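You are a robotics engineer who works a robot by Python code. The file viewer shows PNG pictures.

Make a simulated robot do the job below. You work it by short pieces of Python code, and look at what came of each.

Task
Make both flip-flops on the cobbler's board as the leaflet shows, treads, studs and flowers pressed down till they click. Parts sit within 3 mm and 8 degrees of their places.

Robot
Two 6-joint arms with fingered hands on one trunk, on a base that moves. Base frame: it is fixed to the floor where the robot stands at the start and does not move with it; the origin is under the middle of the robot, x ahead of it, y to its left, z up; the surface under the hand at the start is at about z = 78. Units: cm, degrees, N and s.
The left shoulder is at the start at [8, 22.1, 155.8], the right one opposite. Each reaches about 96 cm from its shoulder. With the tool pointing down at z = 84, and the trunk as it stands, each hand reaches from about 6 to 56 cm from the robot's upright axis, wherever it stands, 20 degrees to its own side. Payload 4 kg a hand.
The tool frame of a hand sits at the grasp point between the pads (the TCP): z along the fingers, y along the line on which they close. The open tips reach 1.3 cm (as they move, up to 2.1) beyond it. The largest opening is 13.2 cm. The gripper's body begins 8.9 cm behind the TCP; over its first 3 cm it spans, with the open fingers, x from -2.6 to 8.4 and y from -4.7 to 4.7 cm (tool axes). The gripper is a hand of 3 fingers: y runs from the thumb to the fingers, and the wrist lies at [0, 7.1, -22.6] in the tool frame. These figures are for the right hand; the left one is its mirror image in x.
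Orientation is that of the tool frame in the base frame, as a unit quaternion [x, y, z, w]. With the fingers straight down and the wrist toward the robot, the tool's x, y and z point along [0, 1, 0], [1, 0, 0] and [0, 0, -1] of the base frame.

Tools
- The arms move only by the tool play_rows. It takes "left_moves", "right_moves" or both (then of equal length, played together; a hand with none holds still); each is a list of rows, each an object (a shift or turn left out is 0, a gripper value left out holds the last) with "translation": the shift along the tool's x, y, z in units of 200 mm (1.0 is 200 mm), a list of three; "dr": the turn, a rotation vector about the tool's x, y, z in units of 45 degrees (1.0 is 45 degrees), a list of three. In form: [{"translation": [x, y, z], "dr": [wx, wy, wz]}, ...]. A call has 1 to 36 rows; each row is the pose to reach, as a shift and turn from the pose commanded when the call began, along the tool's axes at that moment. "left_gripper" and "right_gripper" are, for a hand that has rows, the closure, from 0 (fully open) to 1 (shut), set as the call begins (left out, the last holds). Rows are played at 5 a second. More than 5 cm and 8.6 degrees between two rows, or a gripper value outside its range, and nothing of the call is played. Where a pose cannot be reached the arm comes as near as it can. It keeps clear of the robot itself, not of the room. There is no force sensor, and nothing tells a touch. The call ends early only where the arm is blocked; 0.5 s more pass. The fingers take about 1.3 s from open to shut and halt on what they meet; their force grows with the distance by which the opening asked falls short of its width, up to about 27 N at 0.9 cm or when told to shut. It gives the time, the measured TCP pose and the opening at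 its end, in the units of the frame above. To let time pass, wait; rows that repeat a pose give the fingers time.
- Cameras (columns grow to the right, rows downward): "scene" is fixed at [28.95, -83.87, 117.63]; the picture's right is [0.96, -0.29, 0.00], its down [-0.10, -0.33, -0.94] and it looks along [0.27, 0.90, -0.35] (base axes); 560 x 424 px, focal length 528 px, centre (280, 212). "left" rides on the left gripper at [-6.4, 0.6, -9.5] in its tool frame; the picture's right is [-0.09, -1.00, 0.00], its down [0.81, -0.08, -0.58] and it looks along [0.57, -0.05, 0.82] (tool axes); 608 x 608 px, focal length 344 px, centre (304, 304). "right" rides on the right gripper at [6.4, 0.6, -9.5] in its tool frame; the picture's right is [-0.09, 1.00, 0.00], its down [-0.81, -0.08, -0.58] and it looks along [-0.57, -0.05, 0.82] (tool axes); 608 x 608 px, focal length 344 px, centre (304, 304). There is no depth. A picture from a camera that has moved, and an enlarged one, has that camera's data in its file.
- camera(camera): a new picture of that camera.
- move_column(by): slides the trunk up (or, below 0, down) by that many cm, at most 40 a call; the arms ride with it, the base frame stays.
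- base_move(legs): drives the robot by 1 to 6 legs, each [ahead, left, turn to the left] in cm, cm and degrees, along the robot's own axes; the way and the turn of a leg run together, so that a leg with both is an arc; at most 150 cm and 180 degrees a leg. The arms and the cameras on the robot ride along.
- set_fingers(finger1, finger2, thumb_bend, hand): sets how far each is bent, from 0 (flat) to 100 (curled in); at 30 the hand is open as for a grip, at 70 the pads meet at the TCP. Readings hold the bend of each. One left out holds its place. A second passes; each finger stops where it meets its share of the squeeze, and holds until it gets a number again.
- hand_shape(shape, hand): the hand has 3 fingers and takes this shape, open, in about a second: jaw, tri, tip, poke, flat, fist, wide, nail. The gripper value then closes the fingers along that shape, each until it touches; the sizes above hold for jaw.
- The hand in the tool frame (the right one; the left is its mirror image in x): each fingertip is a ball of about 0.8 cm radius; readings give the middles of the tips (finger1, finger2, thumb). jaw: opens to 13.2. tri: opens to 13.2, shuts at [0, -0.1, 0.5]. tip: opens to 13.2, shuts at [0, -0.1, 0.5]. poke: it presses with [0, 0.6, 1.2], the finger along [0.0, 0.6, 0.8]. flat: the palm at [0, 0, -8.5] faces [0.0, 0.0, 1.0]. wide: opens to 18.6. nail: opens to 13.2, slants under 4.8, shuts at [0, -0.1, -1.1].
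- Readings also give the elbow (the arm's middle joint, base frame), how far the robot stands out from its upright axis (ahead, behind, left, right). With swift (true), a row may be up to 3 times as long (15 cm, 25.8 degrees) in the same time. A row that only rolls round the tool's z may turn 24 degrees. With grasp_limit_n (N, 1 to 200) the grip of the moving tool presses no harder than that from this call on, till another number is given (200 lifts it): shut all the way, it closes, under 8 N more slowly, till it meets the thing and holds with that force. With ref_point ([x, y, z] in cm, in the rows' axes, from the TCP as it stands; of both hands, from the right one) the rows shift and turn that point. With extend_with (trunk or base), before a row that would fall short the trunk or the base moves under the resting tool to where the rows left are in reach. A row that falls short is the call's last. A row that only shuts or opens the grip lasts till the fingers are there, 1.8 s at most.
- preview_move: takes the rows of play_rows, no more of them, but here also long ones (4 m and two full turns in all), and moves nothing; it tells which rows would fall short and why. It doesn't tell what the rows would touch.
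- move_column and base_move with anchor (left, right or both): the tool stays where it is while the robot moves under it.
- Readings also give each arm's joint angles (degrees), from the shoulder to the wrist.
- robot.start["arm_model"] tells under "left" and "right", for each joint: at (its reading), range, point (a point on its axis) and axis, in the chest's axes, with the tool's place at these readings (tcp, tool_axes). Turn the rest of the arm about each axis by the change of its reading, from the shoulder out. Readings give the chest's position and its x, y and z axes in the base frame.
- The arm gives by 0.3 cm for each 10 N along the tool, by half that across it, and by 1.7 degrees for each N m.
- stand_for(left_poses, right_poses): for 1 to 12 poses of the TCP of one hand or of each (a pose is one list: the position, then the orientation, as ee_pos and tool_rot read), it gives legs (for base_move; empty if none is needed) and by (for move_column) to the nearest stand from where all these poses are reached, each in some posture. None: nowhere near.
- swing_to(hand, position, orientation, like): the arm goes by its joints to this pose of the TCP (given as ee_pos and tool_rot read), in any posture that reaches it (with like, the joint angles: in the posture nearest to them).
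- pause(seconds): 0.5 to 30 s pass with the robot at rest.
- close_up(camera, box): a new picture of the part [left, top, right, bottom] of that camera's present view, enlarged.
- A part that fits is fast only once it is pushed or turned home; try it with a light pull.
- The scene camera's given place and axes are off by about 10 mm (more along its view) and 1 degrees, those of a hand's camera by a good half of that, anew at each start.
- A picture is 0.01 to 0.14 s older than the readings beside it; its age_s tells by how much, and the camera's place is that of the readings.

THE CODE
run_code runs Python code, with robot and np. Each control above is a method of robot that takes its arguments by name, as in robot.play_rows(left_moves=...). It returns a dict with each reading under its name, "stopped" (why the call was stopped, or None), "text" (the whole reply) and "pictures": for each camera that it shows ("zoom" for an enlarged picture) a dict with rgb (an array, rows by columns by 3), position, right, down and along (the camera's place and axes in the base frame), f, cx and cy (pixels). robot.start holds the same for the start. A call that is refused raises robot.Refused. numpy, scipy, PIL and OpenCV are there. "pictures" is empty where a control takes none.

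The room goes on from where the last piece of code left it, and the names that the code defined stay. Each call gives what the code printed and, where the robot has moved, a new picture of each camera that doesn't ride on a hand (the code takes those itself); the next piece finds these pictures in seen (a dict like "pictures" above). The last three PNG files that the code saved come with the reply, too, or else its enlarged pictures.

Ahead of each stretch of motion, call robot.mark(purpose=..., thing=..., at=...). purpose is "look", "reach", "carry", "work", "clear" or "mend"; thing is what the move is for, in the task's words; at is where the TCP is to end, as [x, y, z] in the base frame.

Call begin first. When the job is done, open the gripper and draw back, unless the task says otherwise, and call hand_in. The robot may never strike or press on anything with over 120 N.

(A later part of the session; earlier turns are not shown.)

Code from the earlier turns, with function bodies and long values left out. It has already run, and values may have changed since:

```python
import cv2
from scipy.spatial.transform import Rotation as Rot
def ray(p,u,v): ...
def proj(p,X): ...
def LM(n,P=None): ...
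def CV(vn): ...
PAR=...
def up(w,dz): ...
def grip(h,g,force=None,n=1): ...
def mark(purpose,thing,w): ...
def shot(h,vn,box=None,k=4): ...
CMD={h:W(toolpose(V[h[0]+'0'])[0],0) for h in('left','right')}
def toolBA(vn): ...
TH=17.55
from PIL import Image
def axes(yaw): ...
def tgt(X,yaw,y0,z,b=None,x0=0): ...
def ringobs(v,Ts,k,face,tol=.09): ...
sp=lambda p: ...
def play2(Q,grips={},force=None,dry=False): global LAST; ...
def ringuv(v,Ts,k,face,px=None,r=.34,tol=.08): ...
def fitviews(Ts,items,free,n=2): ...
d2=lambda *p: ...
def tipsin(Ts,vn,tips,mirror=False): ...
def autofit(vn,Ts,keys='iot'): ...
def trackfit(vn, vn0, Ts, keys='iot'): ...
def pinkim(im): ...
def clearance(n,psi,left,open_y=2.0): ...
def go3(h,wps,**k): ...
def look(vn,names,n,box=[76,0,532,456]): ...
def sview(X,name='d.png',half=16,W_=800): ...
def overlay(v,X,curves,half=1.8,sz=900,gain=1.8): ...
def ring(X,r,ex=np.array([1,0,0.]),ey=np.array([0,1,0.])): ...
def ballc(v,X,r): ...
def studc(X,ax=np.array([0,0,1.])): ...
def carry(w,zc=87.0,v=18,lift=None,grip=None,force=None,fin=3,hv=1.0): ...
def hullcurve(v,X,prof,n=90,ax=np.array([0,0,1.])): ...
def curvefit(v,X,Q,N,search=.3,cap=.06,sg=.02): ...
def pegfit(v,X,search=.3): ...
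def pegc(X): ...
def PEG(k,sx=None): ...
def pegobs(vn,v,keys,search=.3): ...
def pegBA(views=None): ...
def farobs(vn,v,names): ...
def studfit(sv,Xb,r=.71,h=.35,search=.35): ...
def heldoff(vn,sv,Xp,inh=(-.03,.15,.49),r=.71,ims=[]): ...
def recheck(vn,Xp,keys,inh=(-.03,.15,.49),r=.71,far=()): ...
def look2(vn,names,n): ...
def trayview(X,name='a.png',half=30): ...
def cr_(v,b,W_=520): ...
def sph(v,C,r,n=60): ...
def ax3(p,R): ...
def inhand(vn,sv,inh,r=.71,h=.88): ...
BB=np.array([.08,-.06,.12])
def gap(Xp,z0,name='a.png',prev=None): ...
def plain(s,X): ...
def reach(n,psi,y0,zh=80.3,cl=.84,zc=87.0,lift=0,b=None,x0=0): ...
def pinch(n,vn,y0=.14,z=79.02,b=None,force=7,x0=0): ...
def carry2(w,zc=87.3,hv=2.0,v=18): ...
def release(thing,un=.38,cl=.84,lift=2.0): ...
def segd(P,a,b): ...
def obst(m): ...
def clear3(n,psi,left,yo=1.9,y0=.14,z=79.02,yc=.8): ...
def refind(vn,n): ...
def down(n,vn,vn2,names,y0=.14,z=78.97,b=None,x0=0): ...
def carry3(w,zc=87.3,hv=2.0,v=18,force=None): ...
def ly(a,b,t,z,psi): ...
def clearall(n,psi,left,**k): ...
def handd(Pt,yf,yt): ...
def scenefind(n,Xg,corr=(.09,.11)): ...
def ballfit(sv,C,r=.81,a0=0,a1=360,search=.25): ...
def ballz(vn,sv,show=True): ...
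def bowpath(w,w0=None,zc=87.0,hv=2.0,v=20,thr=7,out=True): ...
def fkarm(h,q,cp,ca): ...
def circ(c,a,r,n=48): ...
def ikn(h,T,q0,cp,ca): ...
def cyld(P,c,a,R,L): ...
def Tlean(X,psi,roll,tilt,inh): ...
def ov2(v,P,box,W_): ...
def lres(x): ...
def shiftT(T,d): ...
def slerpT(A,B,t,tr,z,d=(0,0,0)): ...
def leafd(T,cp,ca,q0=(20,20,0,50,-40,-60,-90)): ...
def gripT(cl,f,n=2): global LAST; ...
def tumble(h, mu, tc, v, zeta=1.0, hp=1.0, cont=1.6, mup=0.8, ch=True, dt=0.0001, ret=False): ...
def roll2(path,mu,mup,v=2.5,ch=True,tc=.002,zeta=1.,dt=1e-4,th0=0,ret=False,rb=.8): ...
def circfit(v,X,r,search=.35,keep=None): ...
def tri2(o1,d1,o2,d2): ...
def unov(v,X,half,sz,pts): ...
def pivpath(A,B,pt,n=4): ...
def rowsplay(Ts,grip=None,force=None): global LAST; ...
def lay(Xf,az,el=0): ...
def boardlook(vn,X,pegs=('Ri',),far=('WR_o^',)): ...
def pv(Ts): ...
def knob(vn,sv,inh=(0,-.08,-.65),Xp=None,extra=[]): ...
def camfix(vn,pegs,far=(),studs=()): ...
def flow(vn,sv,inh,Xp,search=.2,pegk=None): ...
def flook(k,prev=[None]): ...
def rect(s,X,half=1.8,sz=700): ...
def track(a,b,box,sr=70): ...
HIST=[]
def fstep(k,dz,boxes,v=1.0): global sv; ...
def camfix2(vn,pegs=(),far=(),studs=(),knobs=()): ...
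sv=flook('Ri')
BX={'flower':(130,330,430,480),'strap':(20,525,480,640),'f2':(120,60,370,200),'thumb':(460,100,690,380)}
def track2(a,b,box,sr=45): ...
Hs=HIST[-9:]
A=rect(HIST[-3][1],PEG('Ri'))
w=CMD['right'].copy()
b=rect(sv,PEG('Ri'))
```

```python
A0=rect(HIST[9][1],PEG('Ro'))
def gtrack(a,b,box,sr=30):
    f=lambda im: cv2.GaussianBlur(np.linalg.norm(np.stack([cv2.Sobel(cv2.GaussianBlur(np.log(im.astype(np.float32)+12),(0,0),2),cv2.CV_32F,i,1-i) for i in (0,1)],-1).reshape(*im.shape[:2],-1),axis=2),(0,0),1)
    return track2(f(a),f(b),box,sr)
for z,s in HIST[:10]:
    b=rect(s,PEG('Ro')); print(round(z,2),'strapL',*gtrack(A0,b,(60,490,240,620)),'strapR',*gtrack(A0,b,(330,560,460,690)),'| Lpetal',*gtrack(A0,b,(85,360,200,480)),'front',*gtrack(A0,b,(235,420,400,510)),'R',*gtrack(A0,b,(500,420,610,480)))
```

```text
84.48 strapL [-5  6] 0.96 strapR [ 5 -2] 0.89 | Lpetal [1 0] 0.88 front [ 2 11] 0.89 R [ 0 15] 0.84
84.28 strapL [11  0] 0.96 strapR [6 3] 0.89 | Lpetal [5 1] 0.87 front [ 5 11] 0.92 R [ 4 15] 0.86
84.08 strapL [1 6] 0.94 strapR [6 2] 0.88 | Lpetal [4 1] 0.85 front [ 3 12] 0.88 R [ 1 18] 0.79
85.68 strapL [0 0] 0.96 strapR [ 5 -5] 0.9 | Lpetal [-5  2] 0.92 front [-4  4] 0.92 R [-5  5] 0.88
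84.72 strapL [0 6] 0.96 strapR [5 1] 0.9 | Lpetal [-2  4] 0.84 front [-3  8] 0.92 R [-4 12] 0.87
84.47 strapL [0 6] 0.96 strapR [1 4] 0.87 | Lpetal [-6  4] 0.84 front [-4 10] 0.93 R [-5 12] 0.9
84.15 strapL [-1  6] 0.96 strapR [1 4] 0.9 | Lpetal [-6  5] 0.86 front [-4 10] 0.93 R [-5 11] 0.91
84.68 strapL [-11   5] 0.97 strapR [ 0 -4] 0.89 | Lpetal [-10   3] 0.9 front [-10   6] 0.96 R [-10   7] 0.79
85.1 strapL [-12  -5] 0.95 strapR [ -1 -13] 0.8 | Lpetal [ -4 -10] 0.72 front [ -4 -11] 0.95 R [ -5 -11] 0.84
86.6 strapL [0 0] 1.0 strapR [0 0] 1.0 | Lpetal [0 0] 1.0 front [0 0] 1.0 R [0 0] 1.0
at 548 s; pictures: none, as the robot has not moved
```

```python
BT=np.array([.22,.05,.0])
w=tgt(LM('fp2'),TH+118,-.03,78.95,b=BT)
mark('reach','purple flower',w)
wps=bowpath(w,out=False,thr=5,zc=87.2)
go3('right',wps,wmax=40)
shot('right','r120',[76,0,532,456]); look2('r120',['fp2','fy2'],'fp2')
sv=sview(LM('fp2')+[0,0,.3],half=22)
```

```text
bow 0 (10, 'el')
15 rows every row is in reach (10, 'el')
right t 551.2 stop None meas-cmd [ 0.27 -0.07  0.07] [-0.15  0.06 -0.27] open 2.85 [[1.19, 2.2, -1.15], [-1.14, 2.17, -1.05], [0.04, -2.23, -1.2]] [31.8, 5.8, 0.0, 68.0, -39.8, -55.5, -106.9]
r120 cam-derived pose - cmd [ 0.32 -0.06  0.14 -0.08  0.02  0.01]
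fp2 [ 0.02 -0.03 -0.  ] q 0.528; fy2 [ 0.09 -0.01  0.05] q 0.498; 
bias [ 0.37  0.03 -0.   -0.09  0.12 -0.06] TCP z 78.95 fp2 in tool [ 0.09  0.09 -0.78]
at 551 s; pictures: scene, a.png, d.png
```

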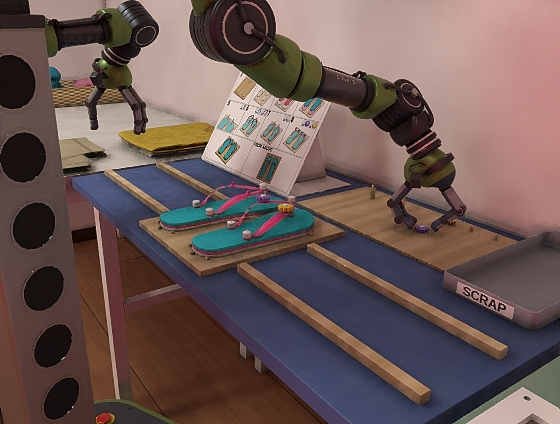

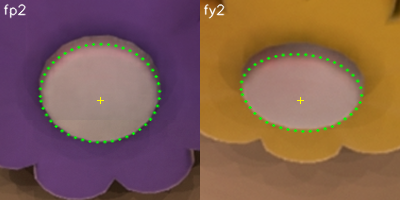

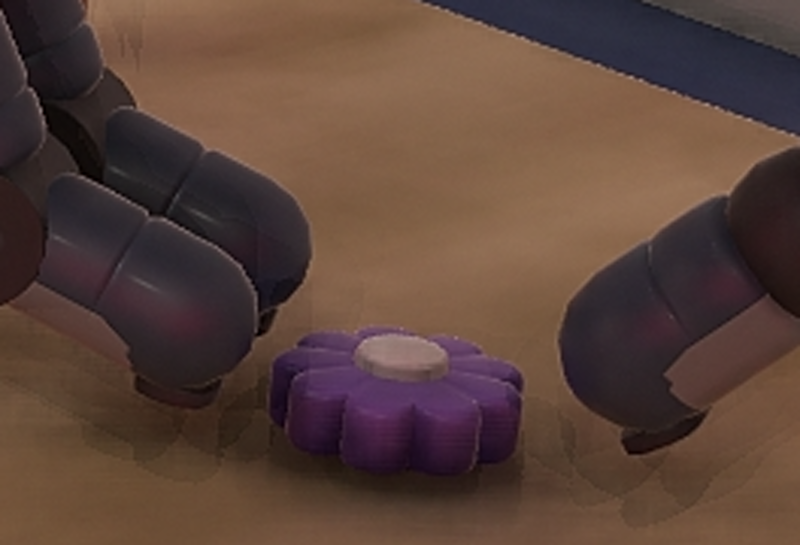

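```python
grip('right',1.0,6,2)
wLi=tgt(PEG('Li'),TH+120,-.08,84.88+.4+.3,b=BB)
mark('carry','purple flower',wLi)
w=CMD['right'].copy()
go3('right',[(up(w,.35),.9),(up(w,1.9),3)])
shot('right','r121',[76,0,532,456]); 
sv=sview(LM('fp2')+[0,0,1.8],half=22)
look2('r121',['fy2'],'fp2')
Xk,ik=knob('r121',sv,(0,-.08,-.78))
```

```text
right t 552.6 stop None meas [ 81.05  -3.72  78.99 135.28   0.15   0.06] -cmd [ 0.21 -0.11  0.04 -0.27  0.15  0.06] open 1.27 tips [[1.21, 1.5, -0.95], [-1.17, 1.37, -1.12], [-0.04, -1.46, -1.22]] q [31.8, 5.7, 0.0, 68.1, -39.8, -55.6, -106.9] chest z 151.82
8 rows every row is in reach (33, 'st')
right t 554.5 stop None meas-cmd [0.13 0.05 0.02] [ 0.    0.   -0.27] open 1.27 [[1.21, 1.5, -0.95], [-1.17, 1.37, -1.12], [-0.04, -1.46, -1.22]] [31.8, 4.4, 0.0, 72.9, -38.4, -58.3, -109.5]
r121 cam-derived pose - cmd [ 0.28 -0.05  0.05 -0.11  0.   -0.02]
fy2 [0.08 0.01 0.05] q 0.520; 
bias [ 0.22 -0.05 -0.01 -0.1   0.04 -0.05] TCP z 80.84 fp2 in tool [-0.07  0.04  1.12]
knob in tool [ 0.04 -0.11 -0.74] miss 0.02 TCP z 80.84 knob z 81.59
at 554 s; pictures: scene, d.png, a.png
```

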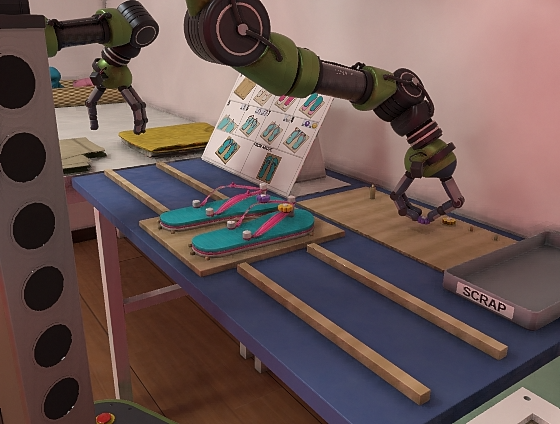

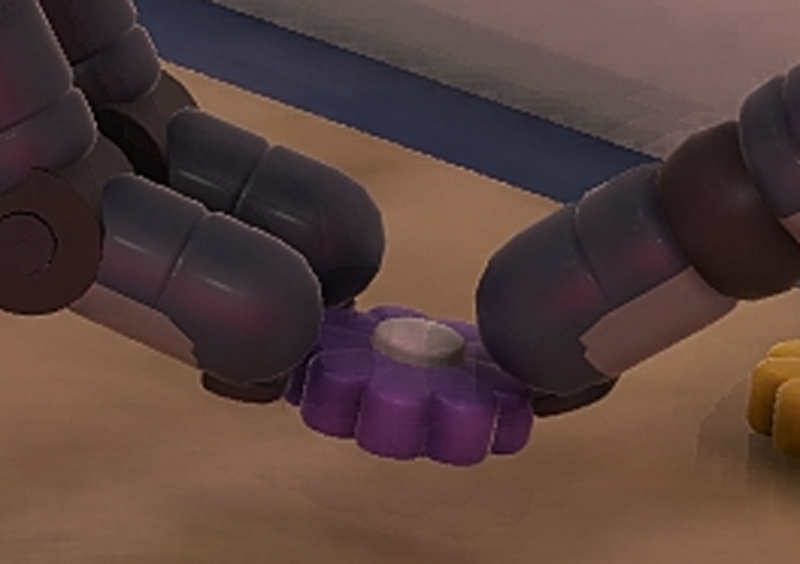

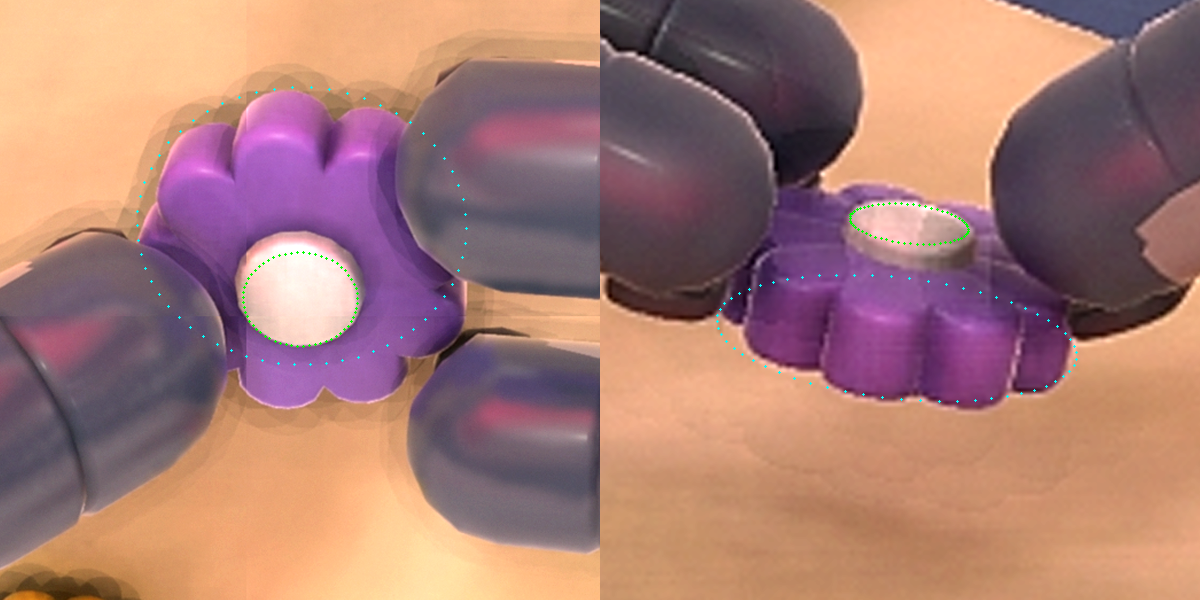

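```python
wLi=tgt(PEG('Li'),TH+120,-.08,84.88+.35+.33,b=np.array([.10,-.06,.08]),x0=.02)
mark('carry','purple flower',wLi)
go3('right',bowpath(wLi,thr=5,zc=87.2),wmax=40)
shot('right','r122'); hv=CV('r122')
sv=sview(PEG('Li')+[0,0,.5],half=26)
Image.fromarray(hv['rgb']).resize((1000,1000)).save('b.png')
```

```text
bow 0 (14, 'el')
17 rows every row is in reach (14, 'el')
right t 558.2 stop None meas-cmd [ 0.   -0.09 -0.04] [-0.06 -0.15 -0.16] open 1.22 [[1.21, 1.5, -0.95], [-1.21, 1.35, -1.06], [-0.04, -1.46, -1.22]] [-26.6, -21.9, 0.0, 105.6, -37.3, -98.7, -69.1]
r122 cam-derived pose - cmd [ 0.17  0.05  0.07 -0.25 -0.04  0.13]
at 558 s; pictures: scene, d.png, b.png
```

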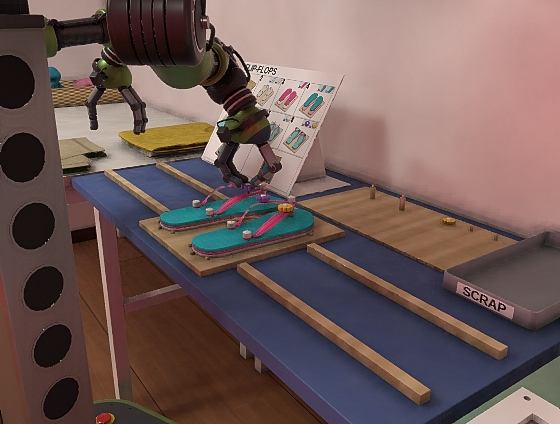

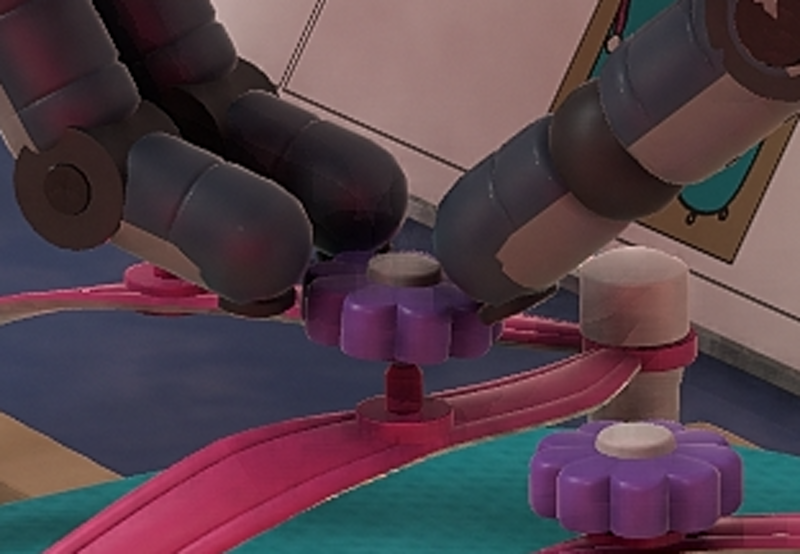

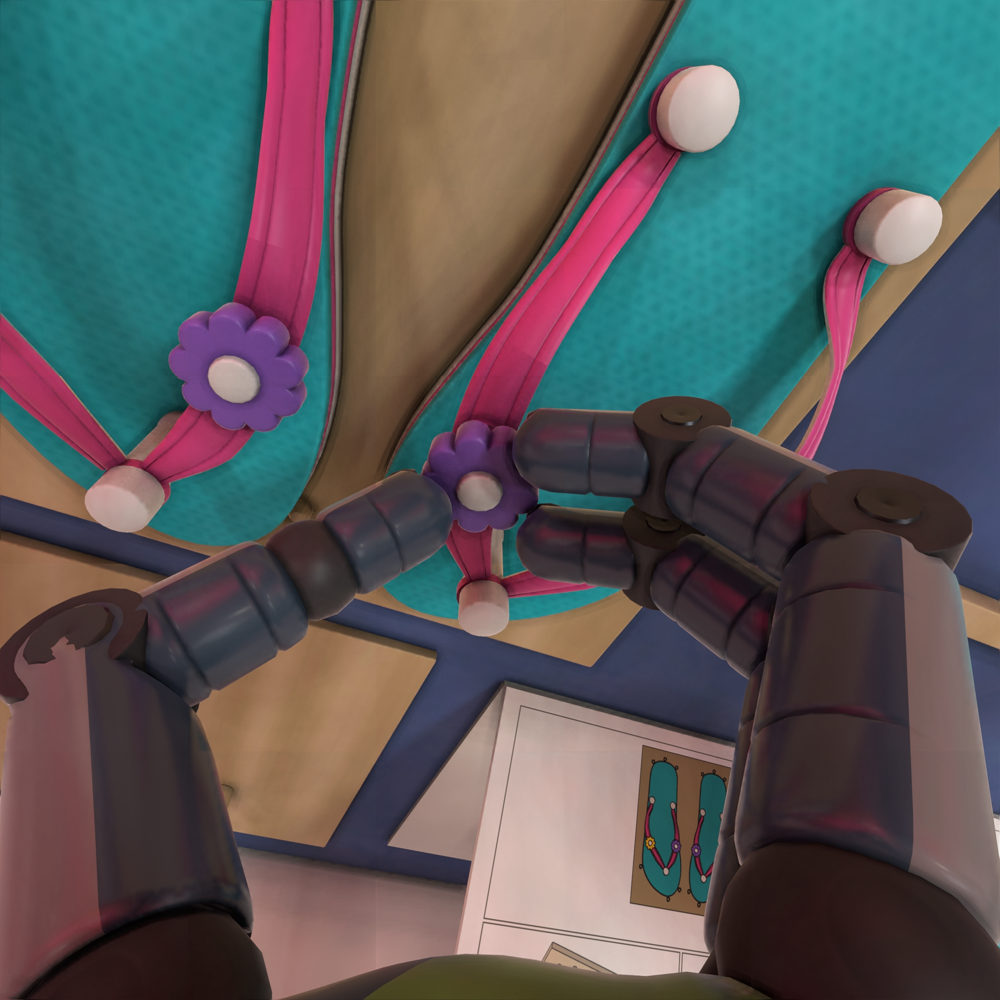

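```python
camfix2('r122',studs=('WL_i^','WL_o^','WL_t^','WR_t^'))
Xk,ik2=flow('r122',sv,ik,PEG('Li'),search=.12)
Image.fromarray(overlay(sv,PEG('Li')+[0,0,.2],[(ring(PEG('Li')+[0,0,-.6],.6)[::2],(255,255,0)),(ring(PEG('Li')+[0,0,-.6],.24)[::4],(255,255,0)),(ring(Xk+[0,0,-.86],1.25),(0,255,255))],1.6,1000,2.2)).save('c.png')
```

```text
WL_i^ [0.05 0.07 0.06]; WL_o^ [0.07 0.04 0.06]; WL_t^ [0.02 0.03 0.02]; WR_t^ [0.01 0.08 0.05]; SX [ 0.   -0.1  -0.02  0.32  0.05 -0.03 -0.02 -0.56] bad []
bias [ 0.12 -0.02  0.06] CAMD [-0.05 -0.07 -0.  ]
knob in tool [-0.03 -0.1  -0.63] miss 0.02 q 0.98 TCP z 85.54 knob z 86.17 knob-peg [0.07 0.06 1.29] tool axes [-0.09 -0.01 -1.29] | hand only [0.02 0.   1.4 ]
at 558 s; pictures: a.png, c.png
```

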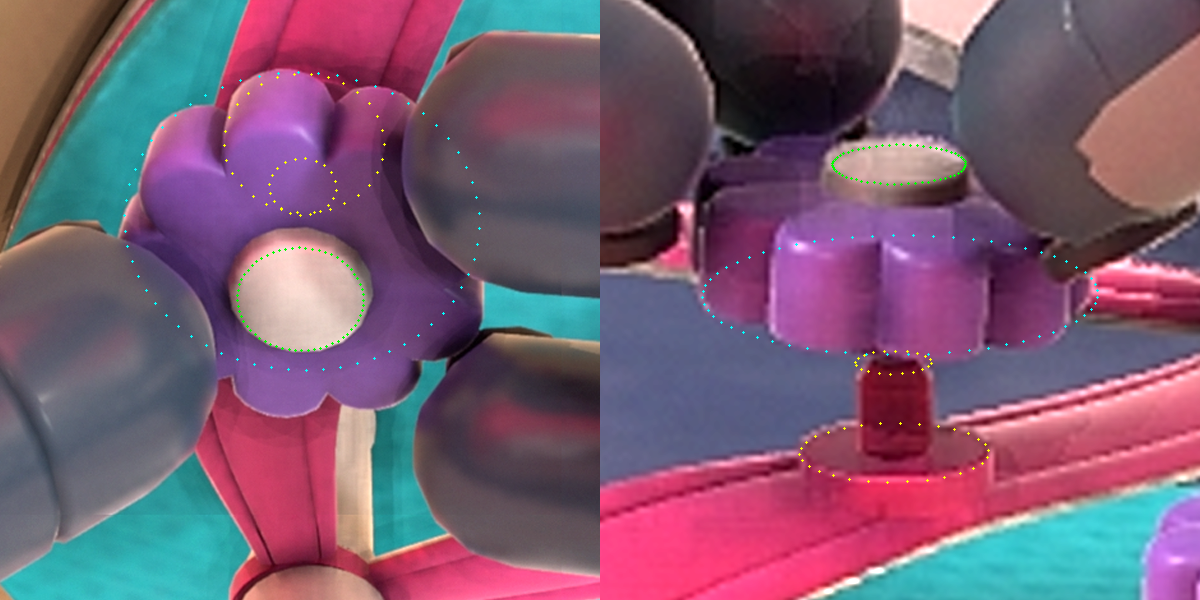

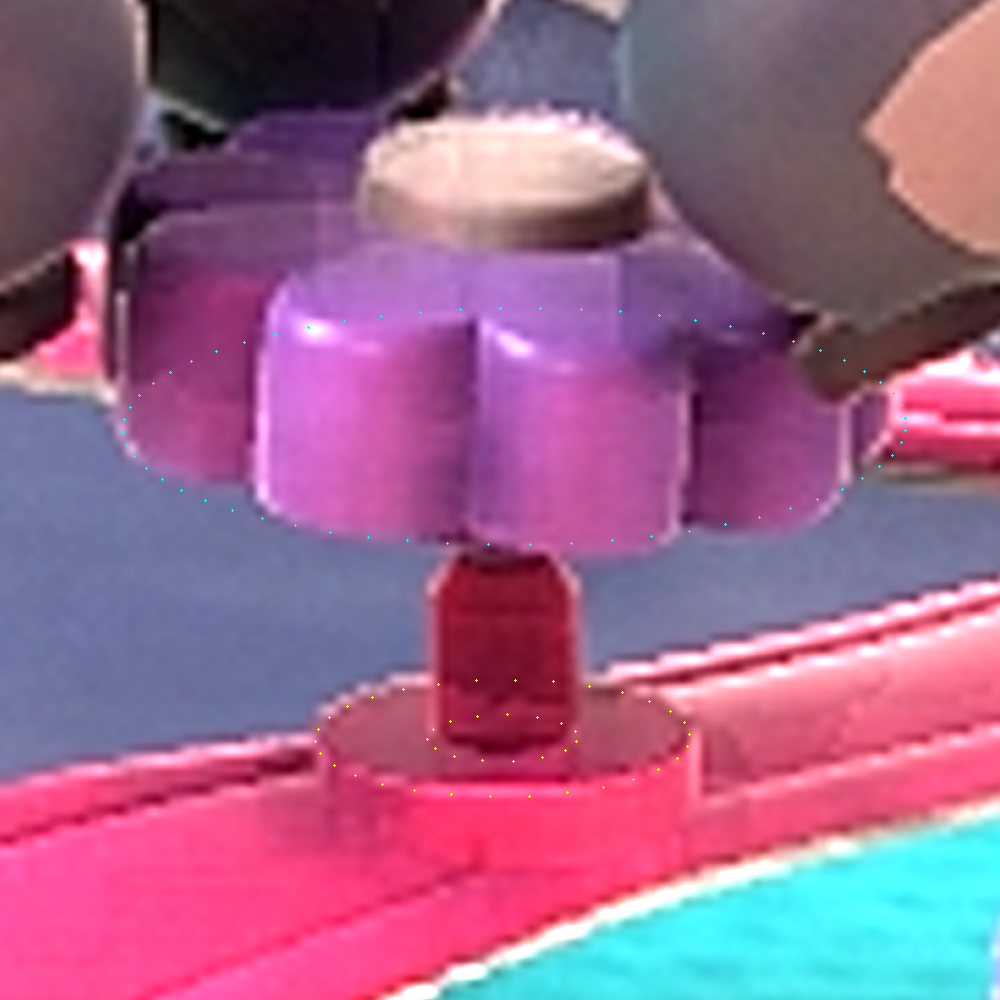

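```python
w=CMD['right'].copy(); w[:3]+=[-.02,-.03,-.58]
mark('carry','purple flower',w)
go3('right',[(w,1.2)])
sv=flook('Li'); F0=rect(sv,PEG('Li'))
```

```text
5 rows every row is in reach (17, 'q6')
right t 559.4 stop None meas-cmd [ 0.09 -0.16 -0.08] [-0.06 -0.15 -0.26] open 1.22 [[1.21, 1.5, -0.95], [-1.21, 1.35, -1.06], [-0.04, -1.46, -1.22]] [-26.6, -21.7, 0.0, 104.5, -37.2, -98.0, -68.5]
at 560 s; pictures: scene, d.png, a.png
```

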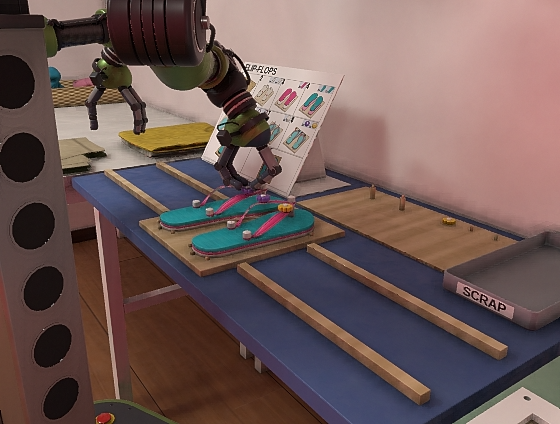

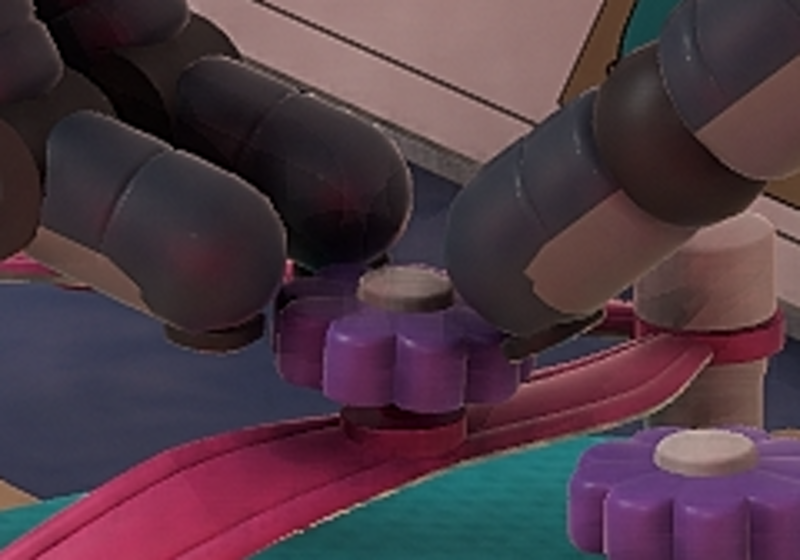

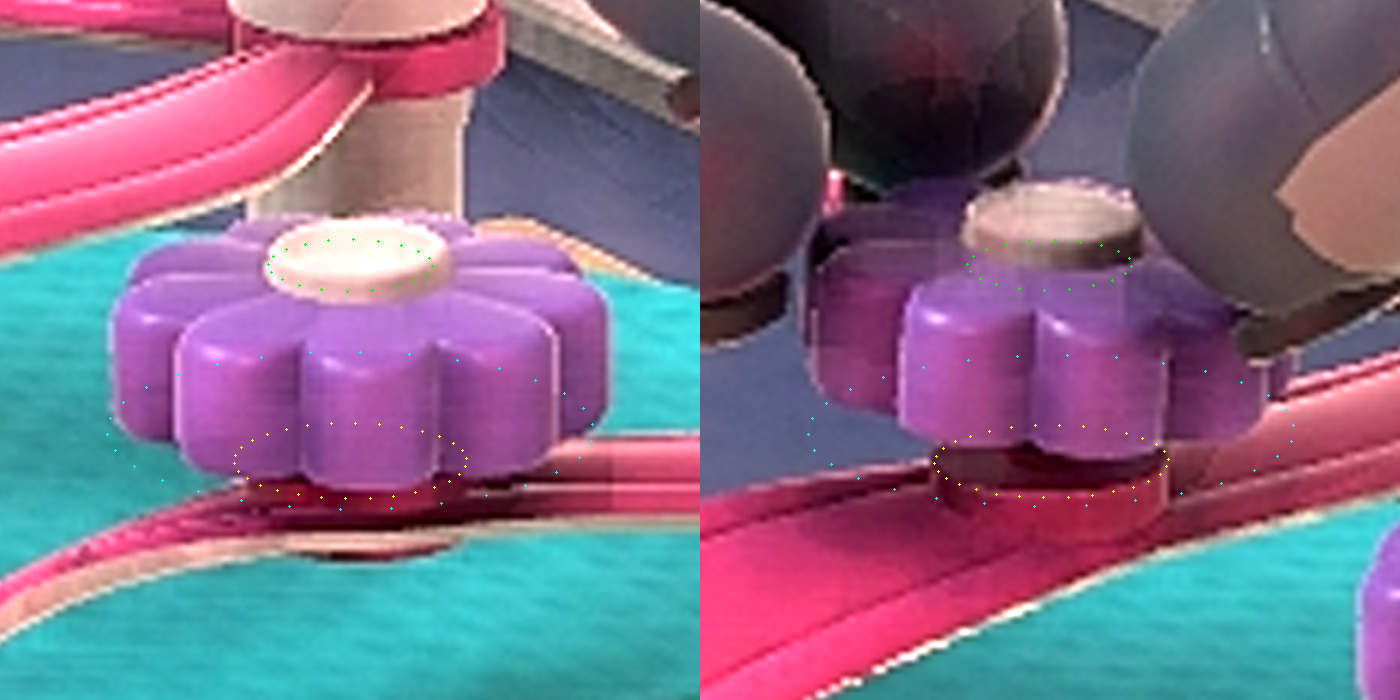

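```python
BX={'flower':(190,290,470,470),'strap':(20,520,520,690),'thumb':(430,50,690,300)}
mark('work','purple flower',up(CMD['right'].copy(),-.88))
fstep('Li',-.88,BX,v=1.2)
Image.fromarray(np.hstack([gap(LM(n),-.6)[1] for n in ('WL_o^','WL_i^','WL_t^')])).save('c.png')
```

```text
7 rows every row is in reach (17, 'q6')
right t 561.2 stop None meas-cmd [ 0.13 -0.05  0.54] [ 0.03 -0.36 -0.26] open 1.43 [[1.22, 1.52, -1.09], [-1.21, 1.37, -1.1], [0.07, -1.5, -1.31]] [-26.6, -21.6, 0.0, 103.7, -37.4, -97.4, -68.0]
cmd z 84.02 meas-cmd 0.54 flower [0.026 0.259] q0.86 | strap [-0.005  0.033] q0.97 | thumb [0.026 0.281] q0.97
at 561 s; pictures: scene, a.png, d.png, c.png
```

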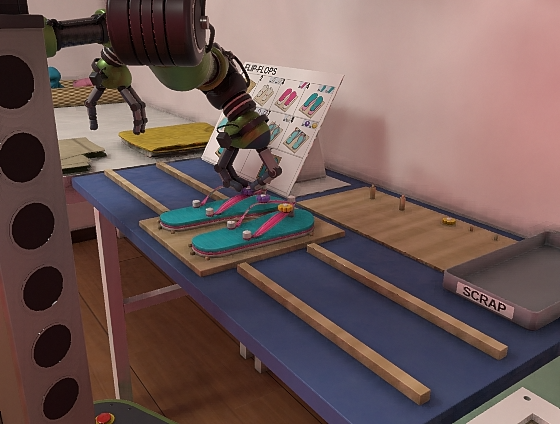

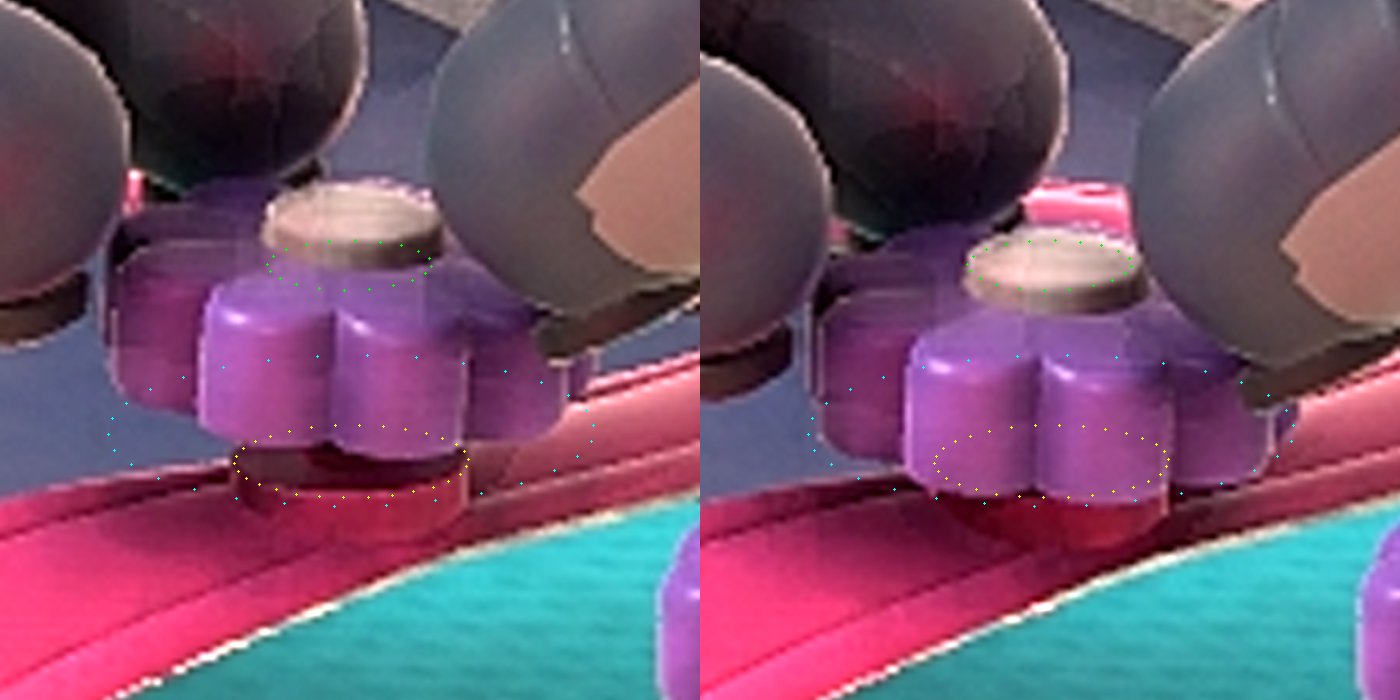

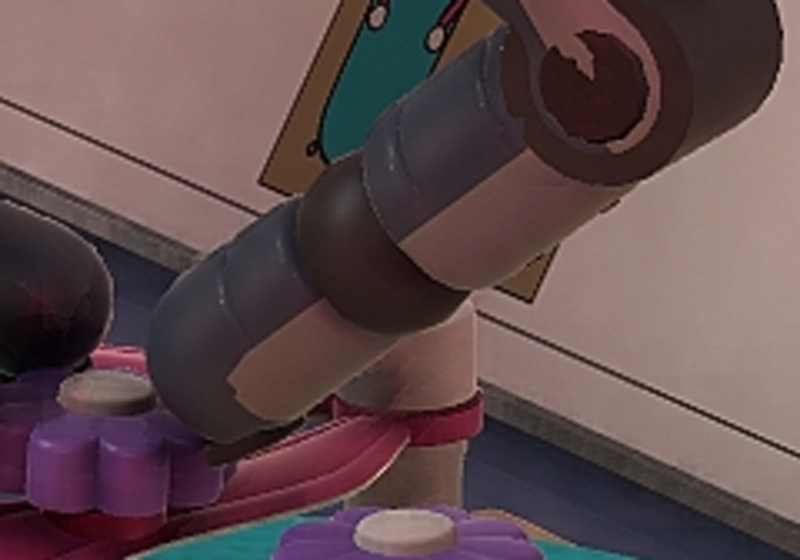

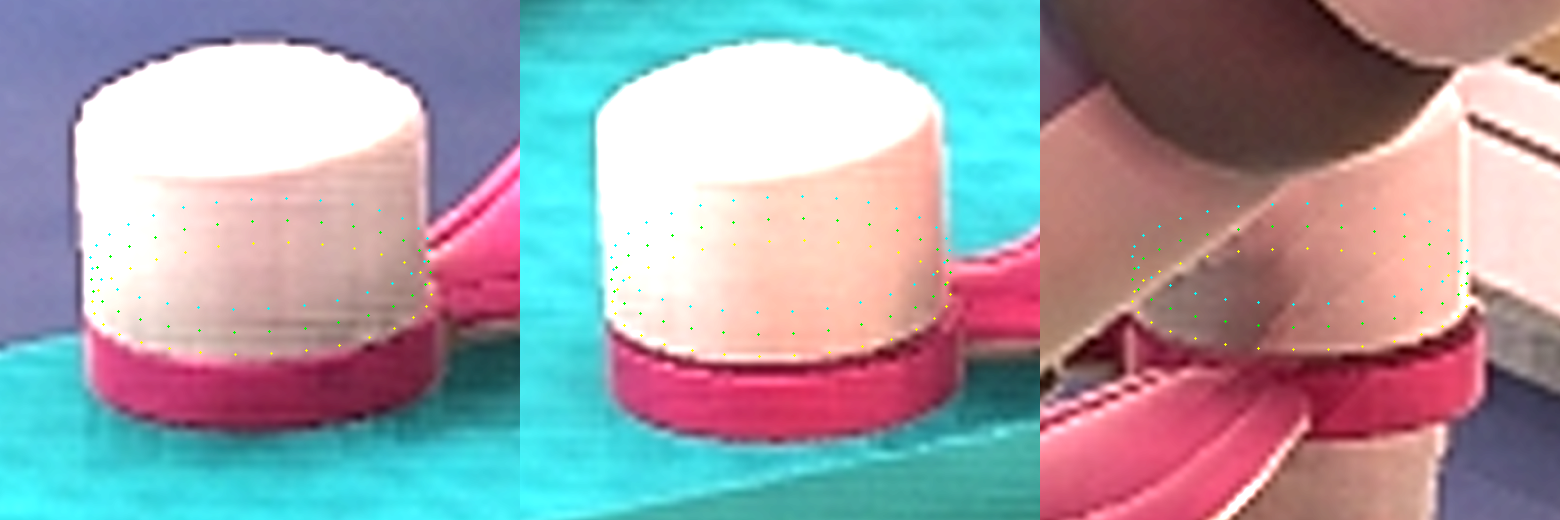

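```python
F0=rect(sv,PEG('Li')); BX={'flower':(190,340,470,510),'strap':(20,530,520,690),'thumb':(430,100,690,350)}
w=up(CMD['right'].copy(),.95); go3('right',[(w,.9)],grip=1.0,force=2)
fstep('Li',0,BX)
```

```text
8 rows every row is in reach (17, 'q6')
right t 563.0 stop None meas-cmd [ 0.06 -0.15  0.07] [ 0.    0.   -0.16] open 1.16 [[1.24, 1.48, -0.95], [-1.16, 1.29, -1.11], [0.04, -1.47, -1.17]] [-26.7, -21.8, 0.0, 104.5, -37.2, -98.0, -68.4]
cmd z 84.97 meas-cmd 0.07 flower [-0.072 -0.11 ] q0.91 | strap [-0.103 -0.072] q0.98 | thumb [-0.103 -0.232] q0.91
at 563 s; pictures: scene, d.png, a.png
```

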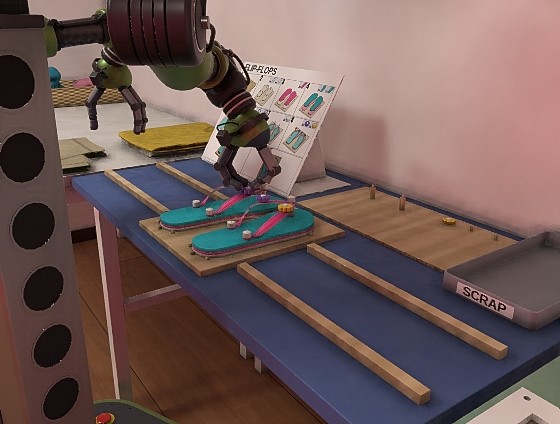

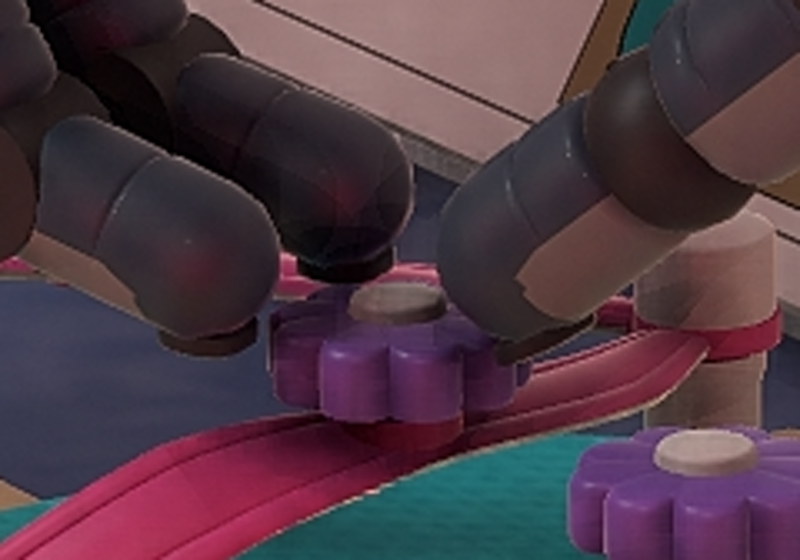

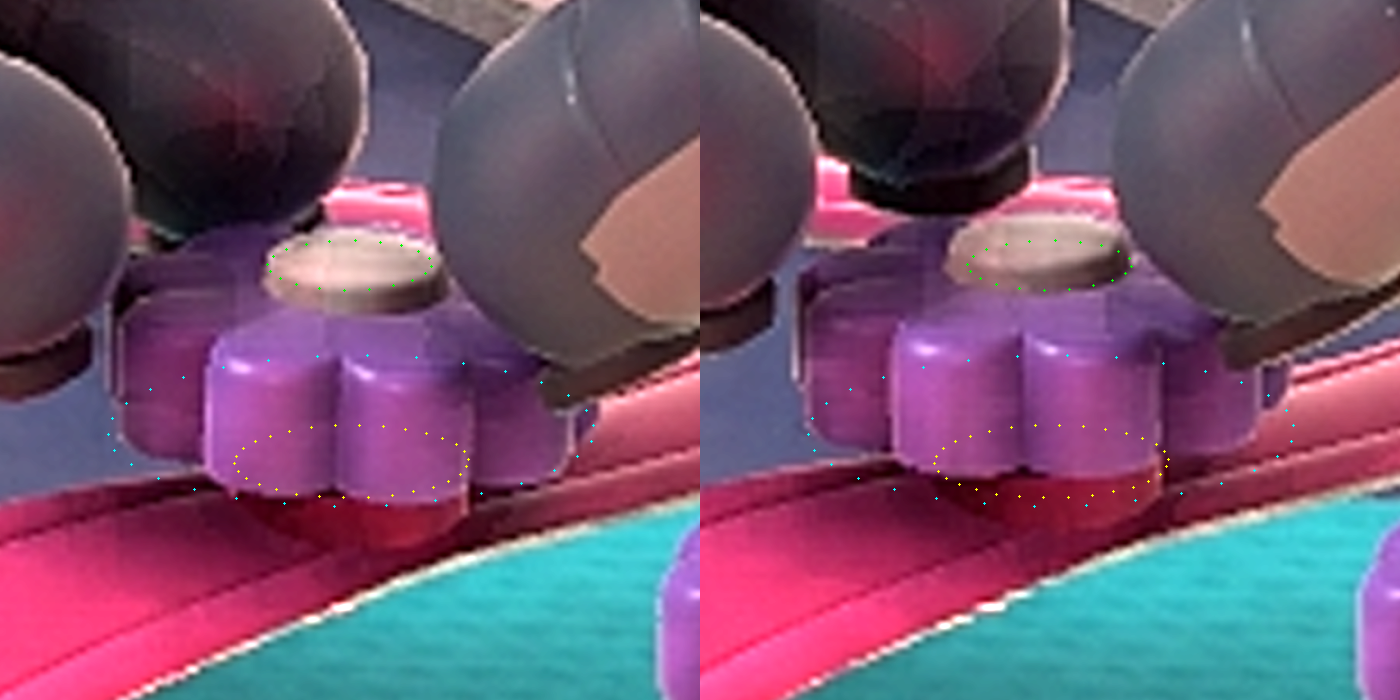

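```python
w=CMD['right'].copy(); mark('clear','purple flower',up(w,1.3))
grip('right',.785,7)
sv=flook('Li'); 
BT=np.array([.27,.02,.0])
w=tgt(LM('fy2'),TH+122,-.03,78.95,b=BT)
mark('reach','yellow flower',w)
wps=bowpath(w,out=False,thr=5,zc=87.2)
wps=[(up(CMD['right'].copy(),1.2),6)]+[(up(wps[0][0],.7),10)]+wps[1:]
print([a.round(1) for a,_ in wps])
go3('right',wps,wmax=40)
shot('right','r123',[76,0,532,456]); look2('r123',['fy2'],'fy2')
sv=sview(LM('fy2')+[0,0,.3],half=22)
```

```text
right t 564.0 stop None meas [ 50.88  10.68  85.06 137.39   0.     0.  ] -cmd [ 0.08 -0.18  0.09 -0.16  0.    0.  ] open 2.78 tips [[1.18, 2.14, -1.07], [-1.2, 2.26, -1.13], [-0.04, -2.36, -1.16]] q [-26.6, -21.8, 0.0, 104.6, -37.2, -98.0, -68.5] chest z 151.77
bow 0 (14, 'st')
[array([ 50.8,  10.9,  86.2, 137.5,   0. ,   0. ]), array([ 51.5,  10.6,  86.7, 137.6,   0. ,   0. ]), array([ 56.4,   9. ,  87.5, 137.6,   0. ,   0. ]), array([ 65. ,   6.2,  87.4, 137.8,   0. ,   0. ]), array([ 73.9,   3.2,  87.2, 138.3,   0. ,   0. ]), array([ 84.4,  -0.2,  84. , 139.2,   0. ,   0. ]), array([ 88.1,  -1.5,  80.2, 139.6,   0. ,   0. ]), array([ 88.1,  -1.5,  79. , 139.6,   0. ,   0. ])]
19 rows every row is in reach (14, 'st')
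right t 568.7 stop None meas-cmd [ 0.15 -0.03  0.1 ] [-0.01 -0.26 -0.26] open 2.85 [[1.18, 2.14, -1.07], [-1.2, 2.26, -1.13], [-0.04, -2.36, -1.16]] [31.1, 18.7, 0.0, 50.3, -41.8, -49.7, -105.6]
r123 cam-derived pose - cmd [ 0.08 -0.    0.12 -0.14 -0.11  0.29]
fy2 [-0.02  0.02 -0.  ] q 0.554; 
bias [ 0.1  -0.02  0.12 -0.15 -0.11  0.3 ] TCP z 79.07 fy2 in tool [-0.14 -0.13 -0.65]
at 569 s; pictures: scene, a.png, d.png
```

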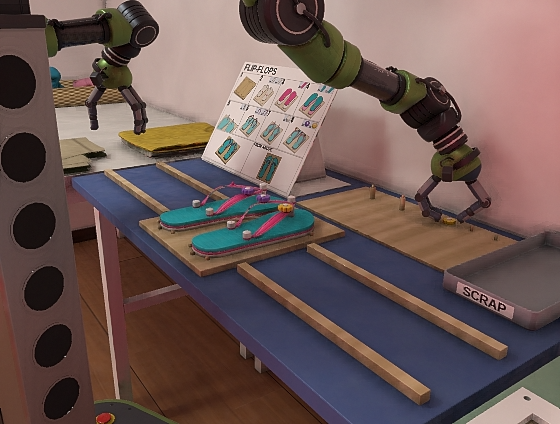

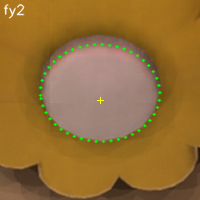

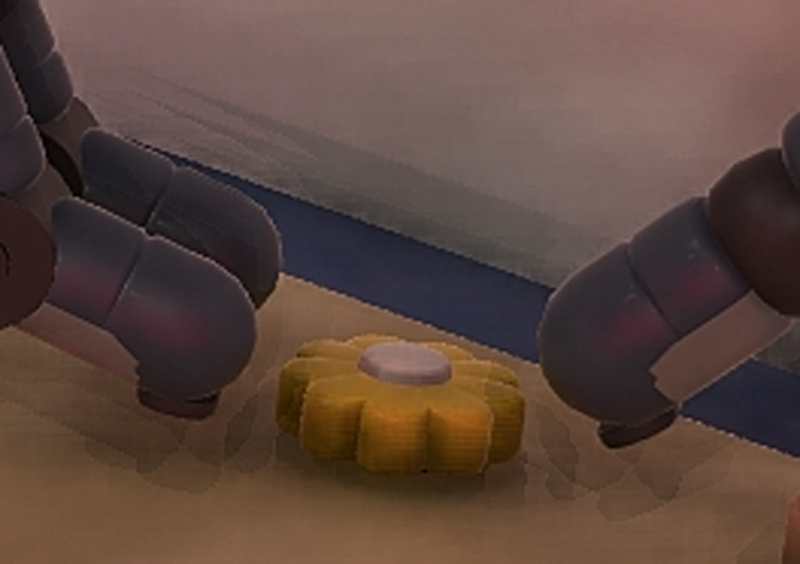

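```python
ballz('r123',sv,show=True)
```

```text
tip 0 pred z 80.12 fit z 80.19 lat [ 0.03 -0.02] sc 52
tip 2 pred z 80.24 fit z 80.25 lat [-0.08  0.06] sc 37
at 569 s; pictures: a.png
```

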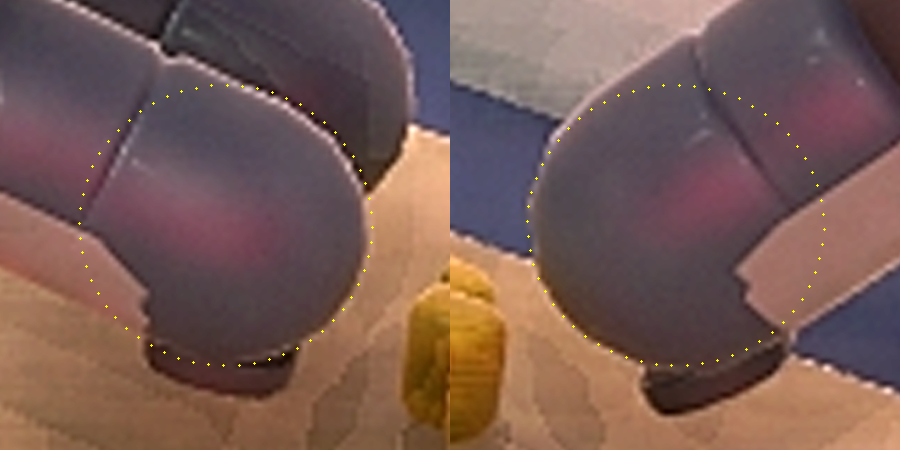

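```python
w=CMD['right'].copy(); ex,ey=axes(w[3]); w[:3]+=-.12*ex-.09*ey+np.array([0,0,-.13])
go3('right',[(w,1.0)])
grip('right',1.0,6,2)
wLo=tgt(PEG('Lo'),TH+125,-.08,84.88+.4+.3,b=BB)
mark('carry','yellow flower',wLo)
w=CMD['right'].copy()
go3('right',[(up(w,.35),.9),(up(w,1.9),3)])
shot('right','r124',[76,0,532,456]); 
sv=sview(LM('fy2')+[0,0,1.8],half=22)
Xk,ik=knob('r124',sv,(0,-.08,-.78))
```

```text
4 rows every row is in reach (13, 'st')
right t 569.8 stop None meas-cmd [0.05 0.01 0.09] [-0.16 -0.2  -0.26] open 2.85 [[1.18, 2.14, -1.07], [-1.2, 2.26, -1.13], [-0.04, -2.36, -1.16]] [31.2, 19.1, 0.0, 49.5, -42.0, -49.4, -105.3]
right t 571.2 stop None meas [ 88.29  -1.42  78.94 139.29  -0.16   0.2 ] -cmd [ 0.03  0.02  0.12 -0.26 -0.16  0.2 ] open 1.2 tips [[1.22, 1.22, -1.09], [-1.13, 1.48, -0.95], [-0.06, -1.46, -1.23]] q [31.2, 19.0, 0.0, 49.6, -42.0, -49.4, -105.3] chest z 151.79
8 rows every row is in reach (13, 'st')
right t 573.1 stop None meas-cmd [ 0.15 -0.03 -0.05] [-0.16 -0.2  -0.11] open 1.23 [[1.22, 1.22, -1.09], [-1.14, 1.49, -1.11], [0.01, -1.48, -1.24]] [31.1, 17.4, 0.0, 55.3, -39.8, -52.6, -108.7]
r124 cam-derived pose - cmd [ 0.17  0.05  0.   -0.26  0.01  0.21]
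knob in tool [-0.5  -0.09 -0.39] miss 0.31 TCP z 80.72 knob z 81.11
at 573 s; pictures: scene, d.png, a.png
```

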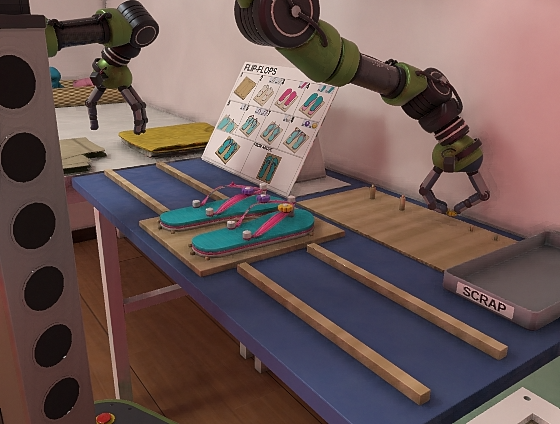

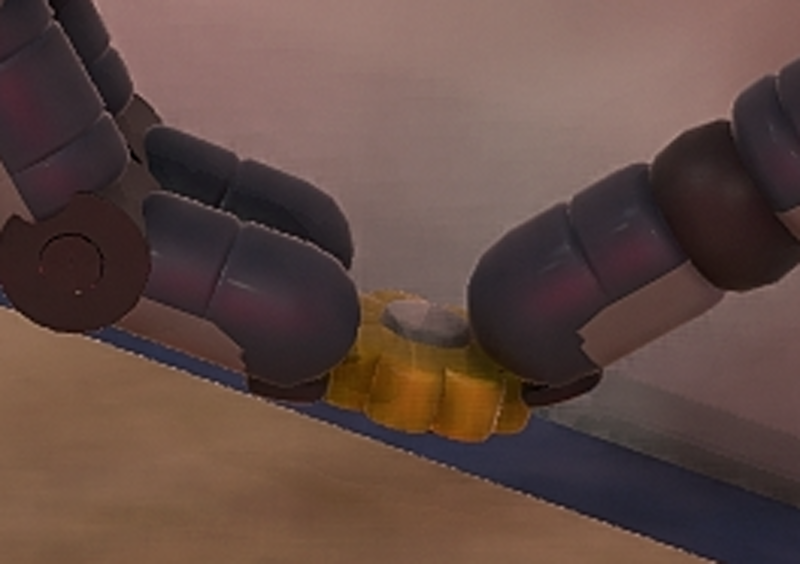

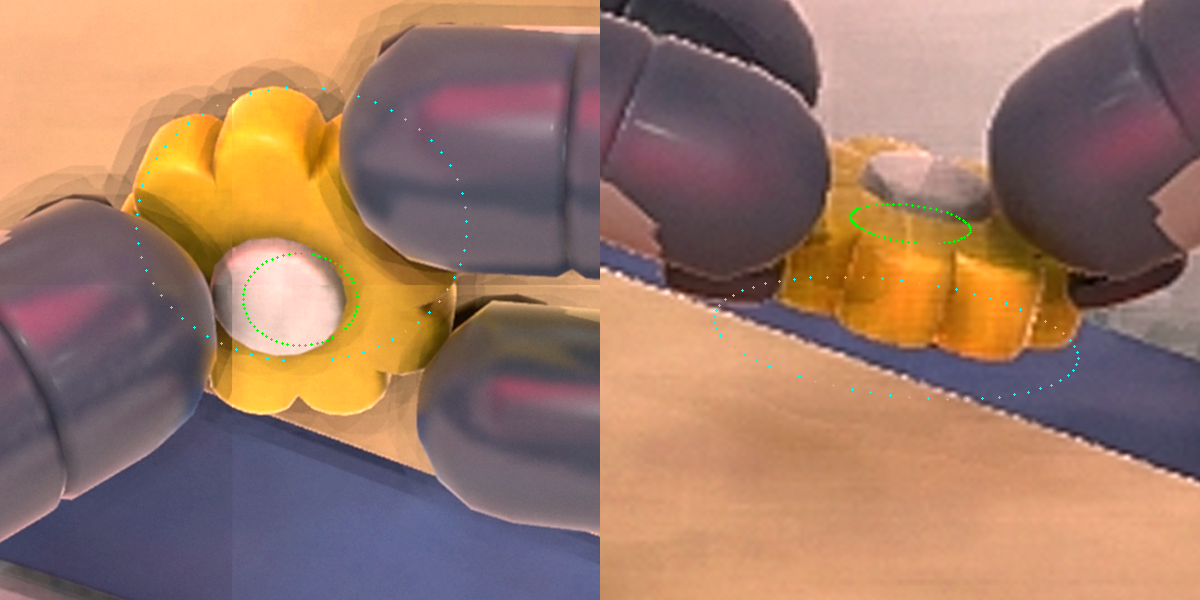

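```python
p,R=toolBA('r124'); hv=CV('r124')
def unover(v,X,half,sz,px):
    uv=proj(v,X); k=half*v['f']/((X-v['position'])@v['along']); s_=sz/2/k; return uv+(np.array(px)-sz/2)/s_
uh=unover(hv,Xk,2.2,600,(279,301)); us=unover(sv,Xk+[0,0,-.6],2.2,600,(328,177))
K,e=tri2(hv['position'],ray(hv,*uh),sv['position'],ray(sv,*us)); print(R.T@(K-p),e)
def fmodel(K,Rf,ph):
    cur=[]; e1,e2,e3=Rf.T
    cur.append((ring(K,.42,e1,e2)[::2],(0,255,0))); cur.append((ring(K-.17*e3,.48,e1,e2)[::3],(0,255,0)))
    for z,c in ((-.28,(255,255,255)),(-.87,(0,255,255))):
        P=[]
        for i in range(10):
            a=ph+i*np.pi/5; c0=K+z*e3+.93*(np.cos(a)*e1+np.sin(a)*e2)
            for b in np.linspace(-1.2,1.2,7): P.append(c0+.35*(np.cos(a+b)*e1+np.sin(a+b)*e2))
        cur.append((P,c))
    return cur
def fshow(vn,sv,kt,tx,ty,ph,d=np.zeros(3),name='a.png'):
    p,R=toolBA(vn); hv=CV(vn); K=p+R@np.array(kt)
    Rf=R@Rot.from_euler('xy',[tx,ty],degrees=True).as_matrix()@np.diag([1,-1,-1.])
    Image.fromarray(np.hstack([overlay(hv,K+[0,0,-.4],fmodel(K,Rf,np.radians(ph)),1.8,800,1.5),overlay(sv,K+d+[0,0,-.4],fmodel(K+d,Rf,np.radians(ph)),1.8,800,2.0)])).save(name); return Rf
kt=R.T@(K-p); fshow('r124',sv,kt,-7,0,0)
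```

```text
[-0.133 -0.198 -0.886] 0.009959649560707837
at 573 s; pictures: a.png
```

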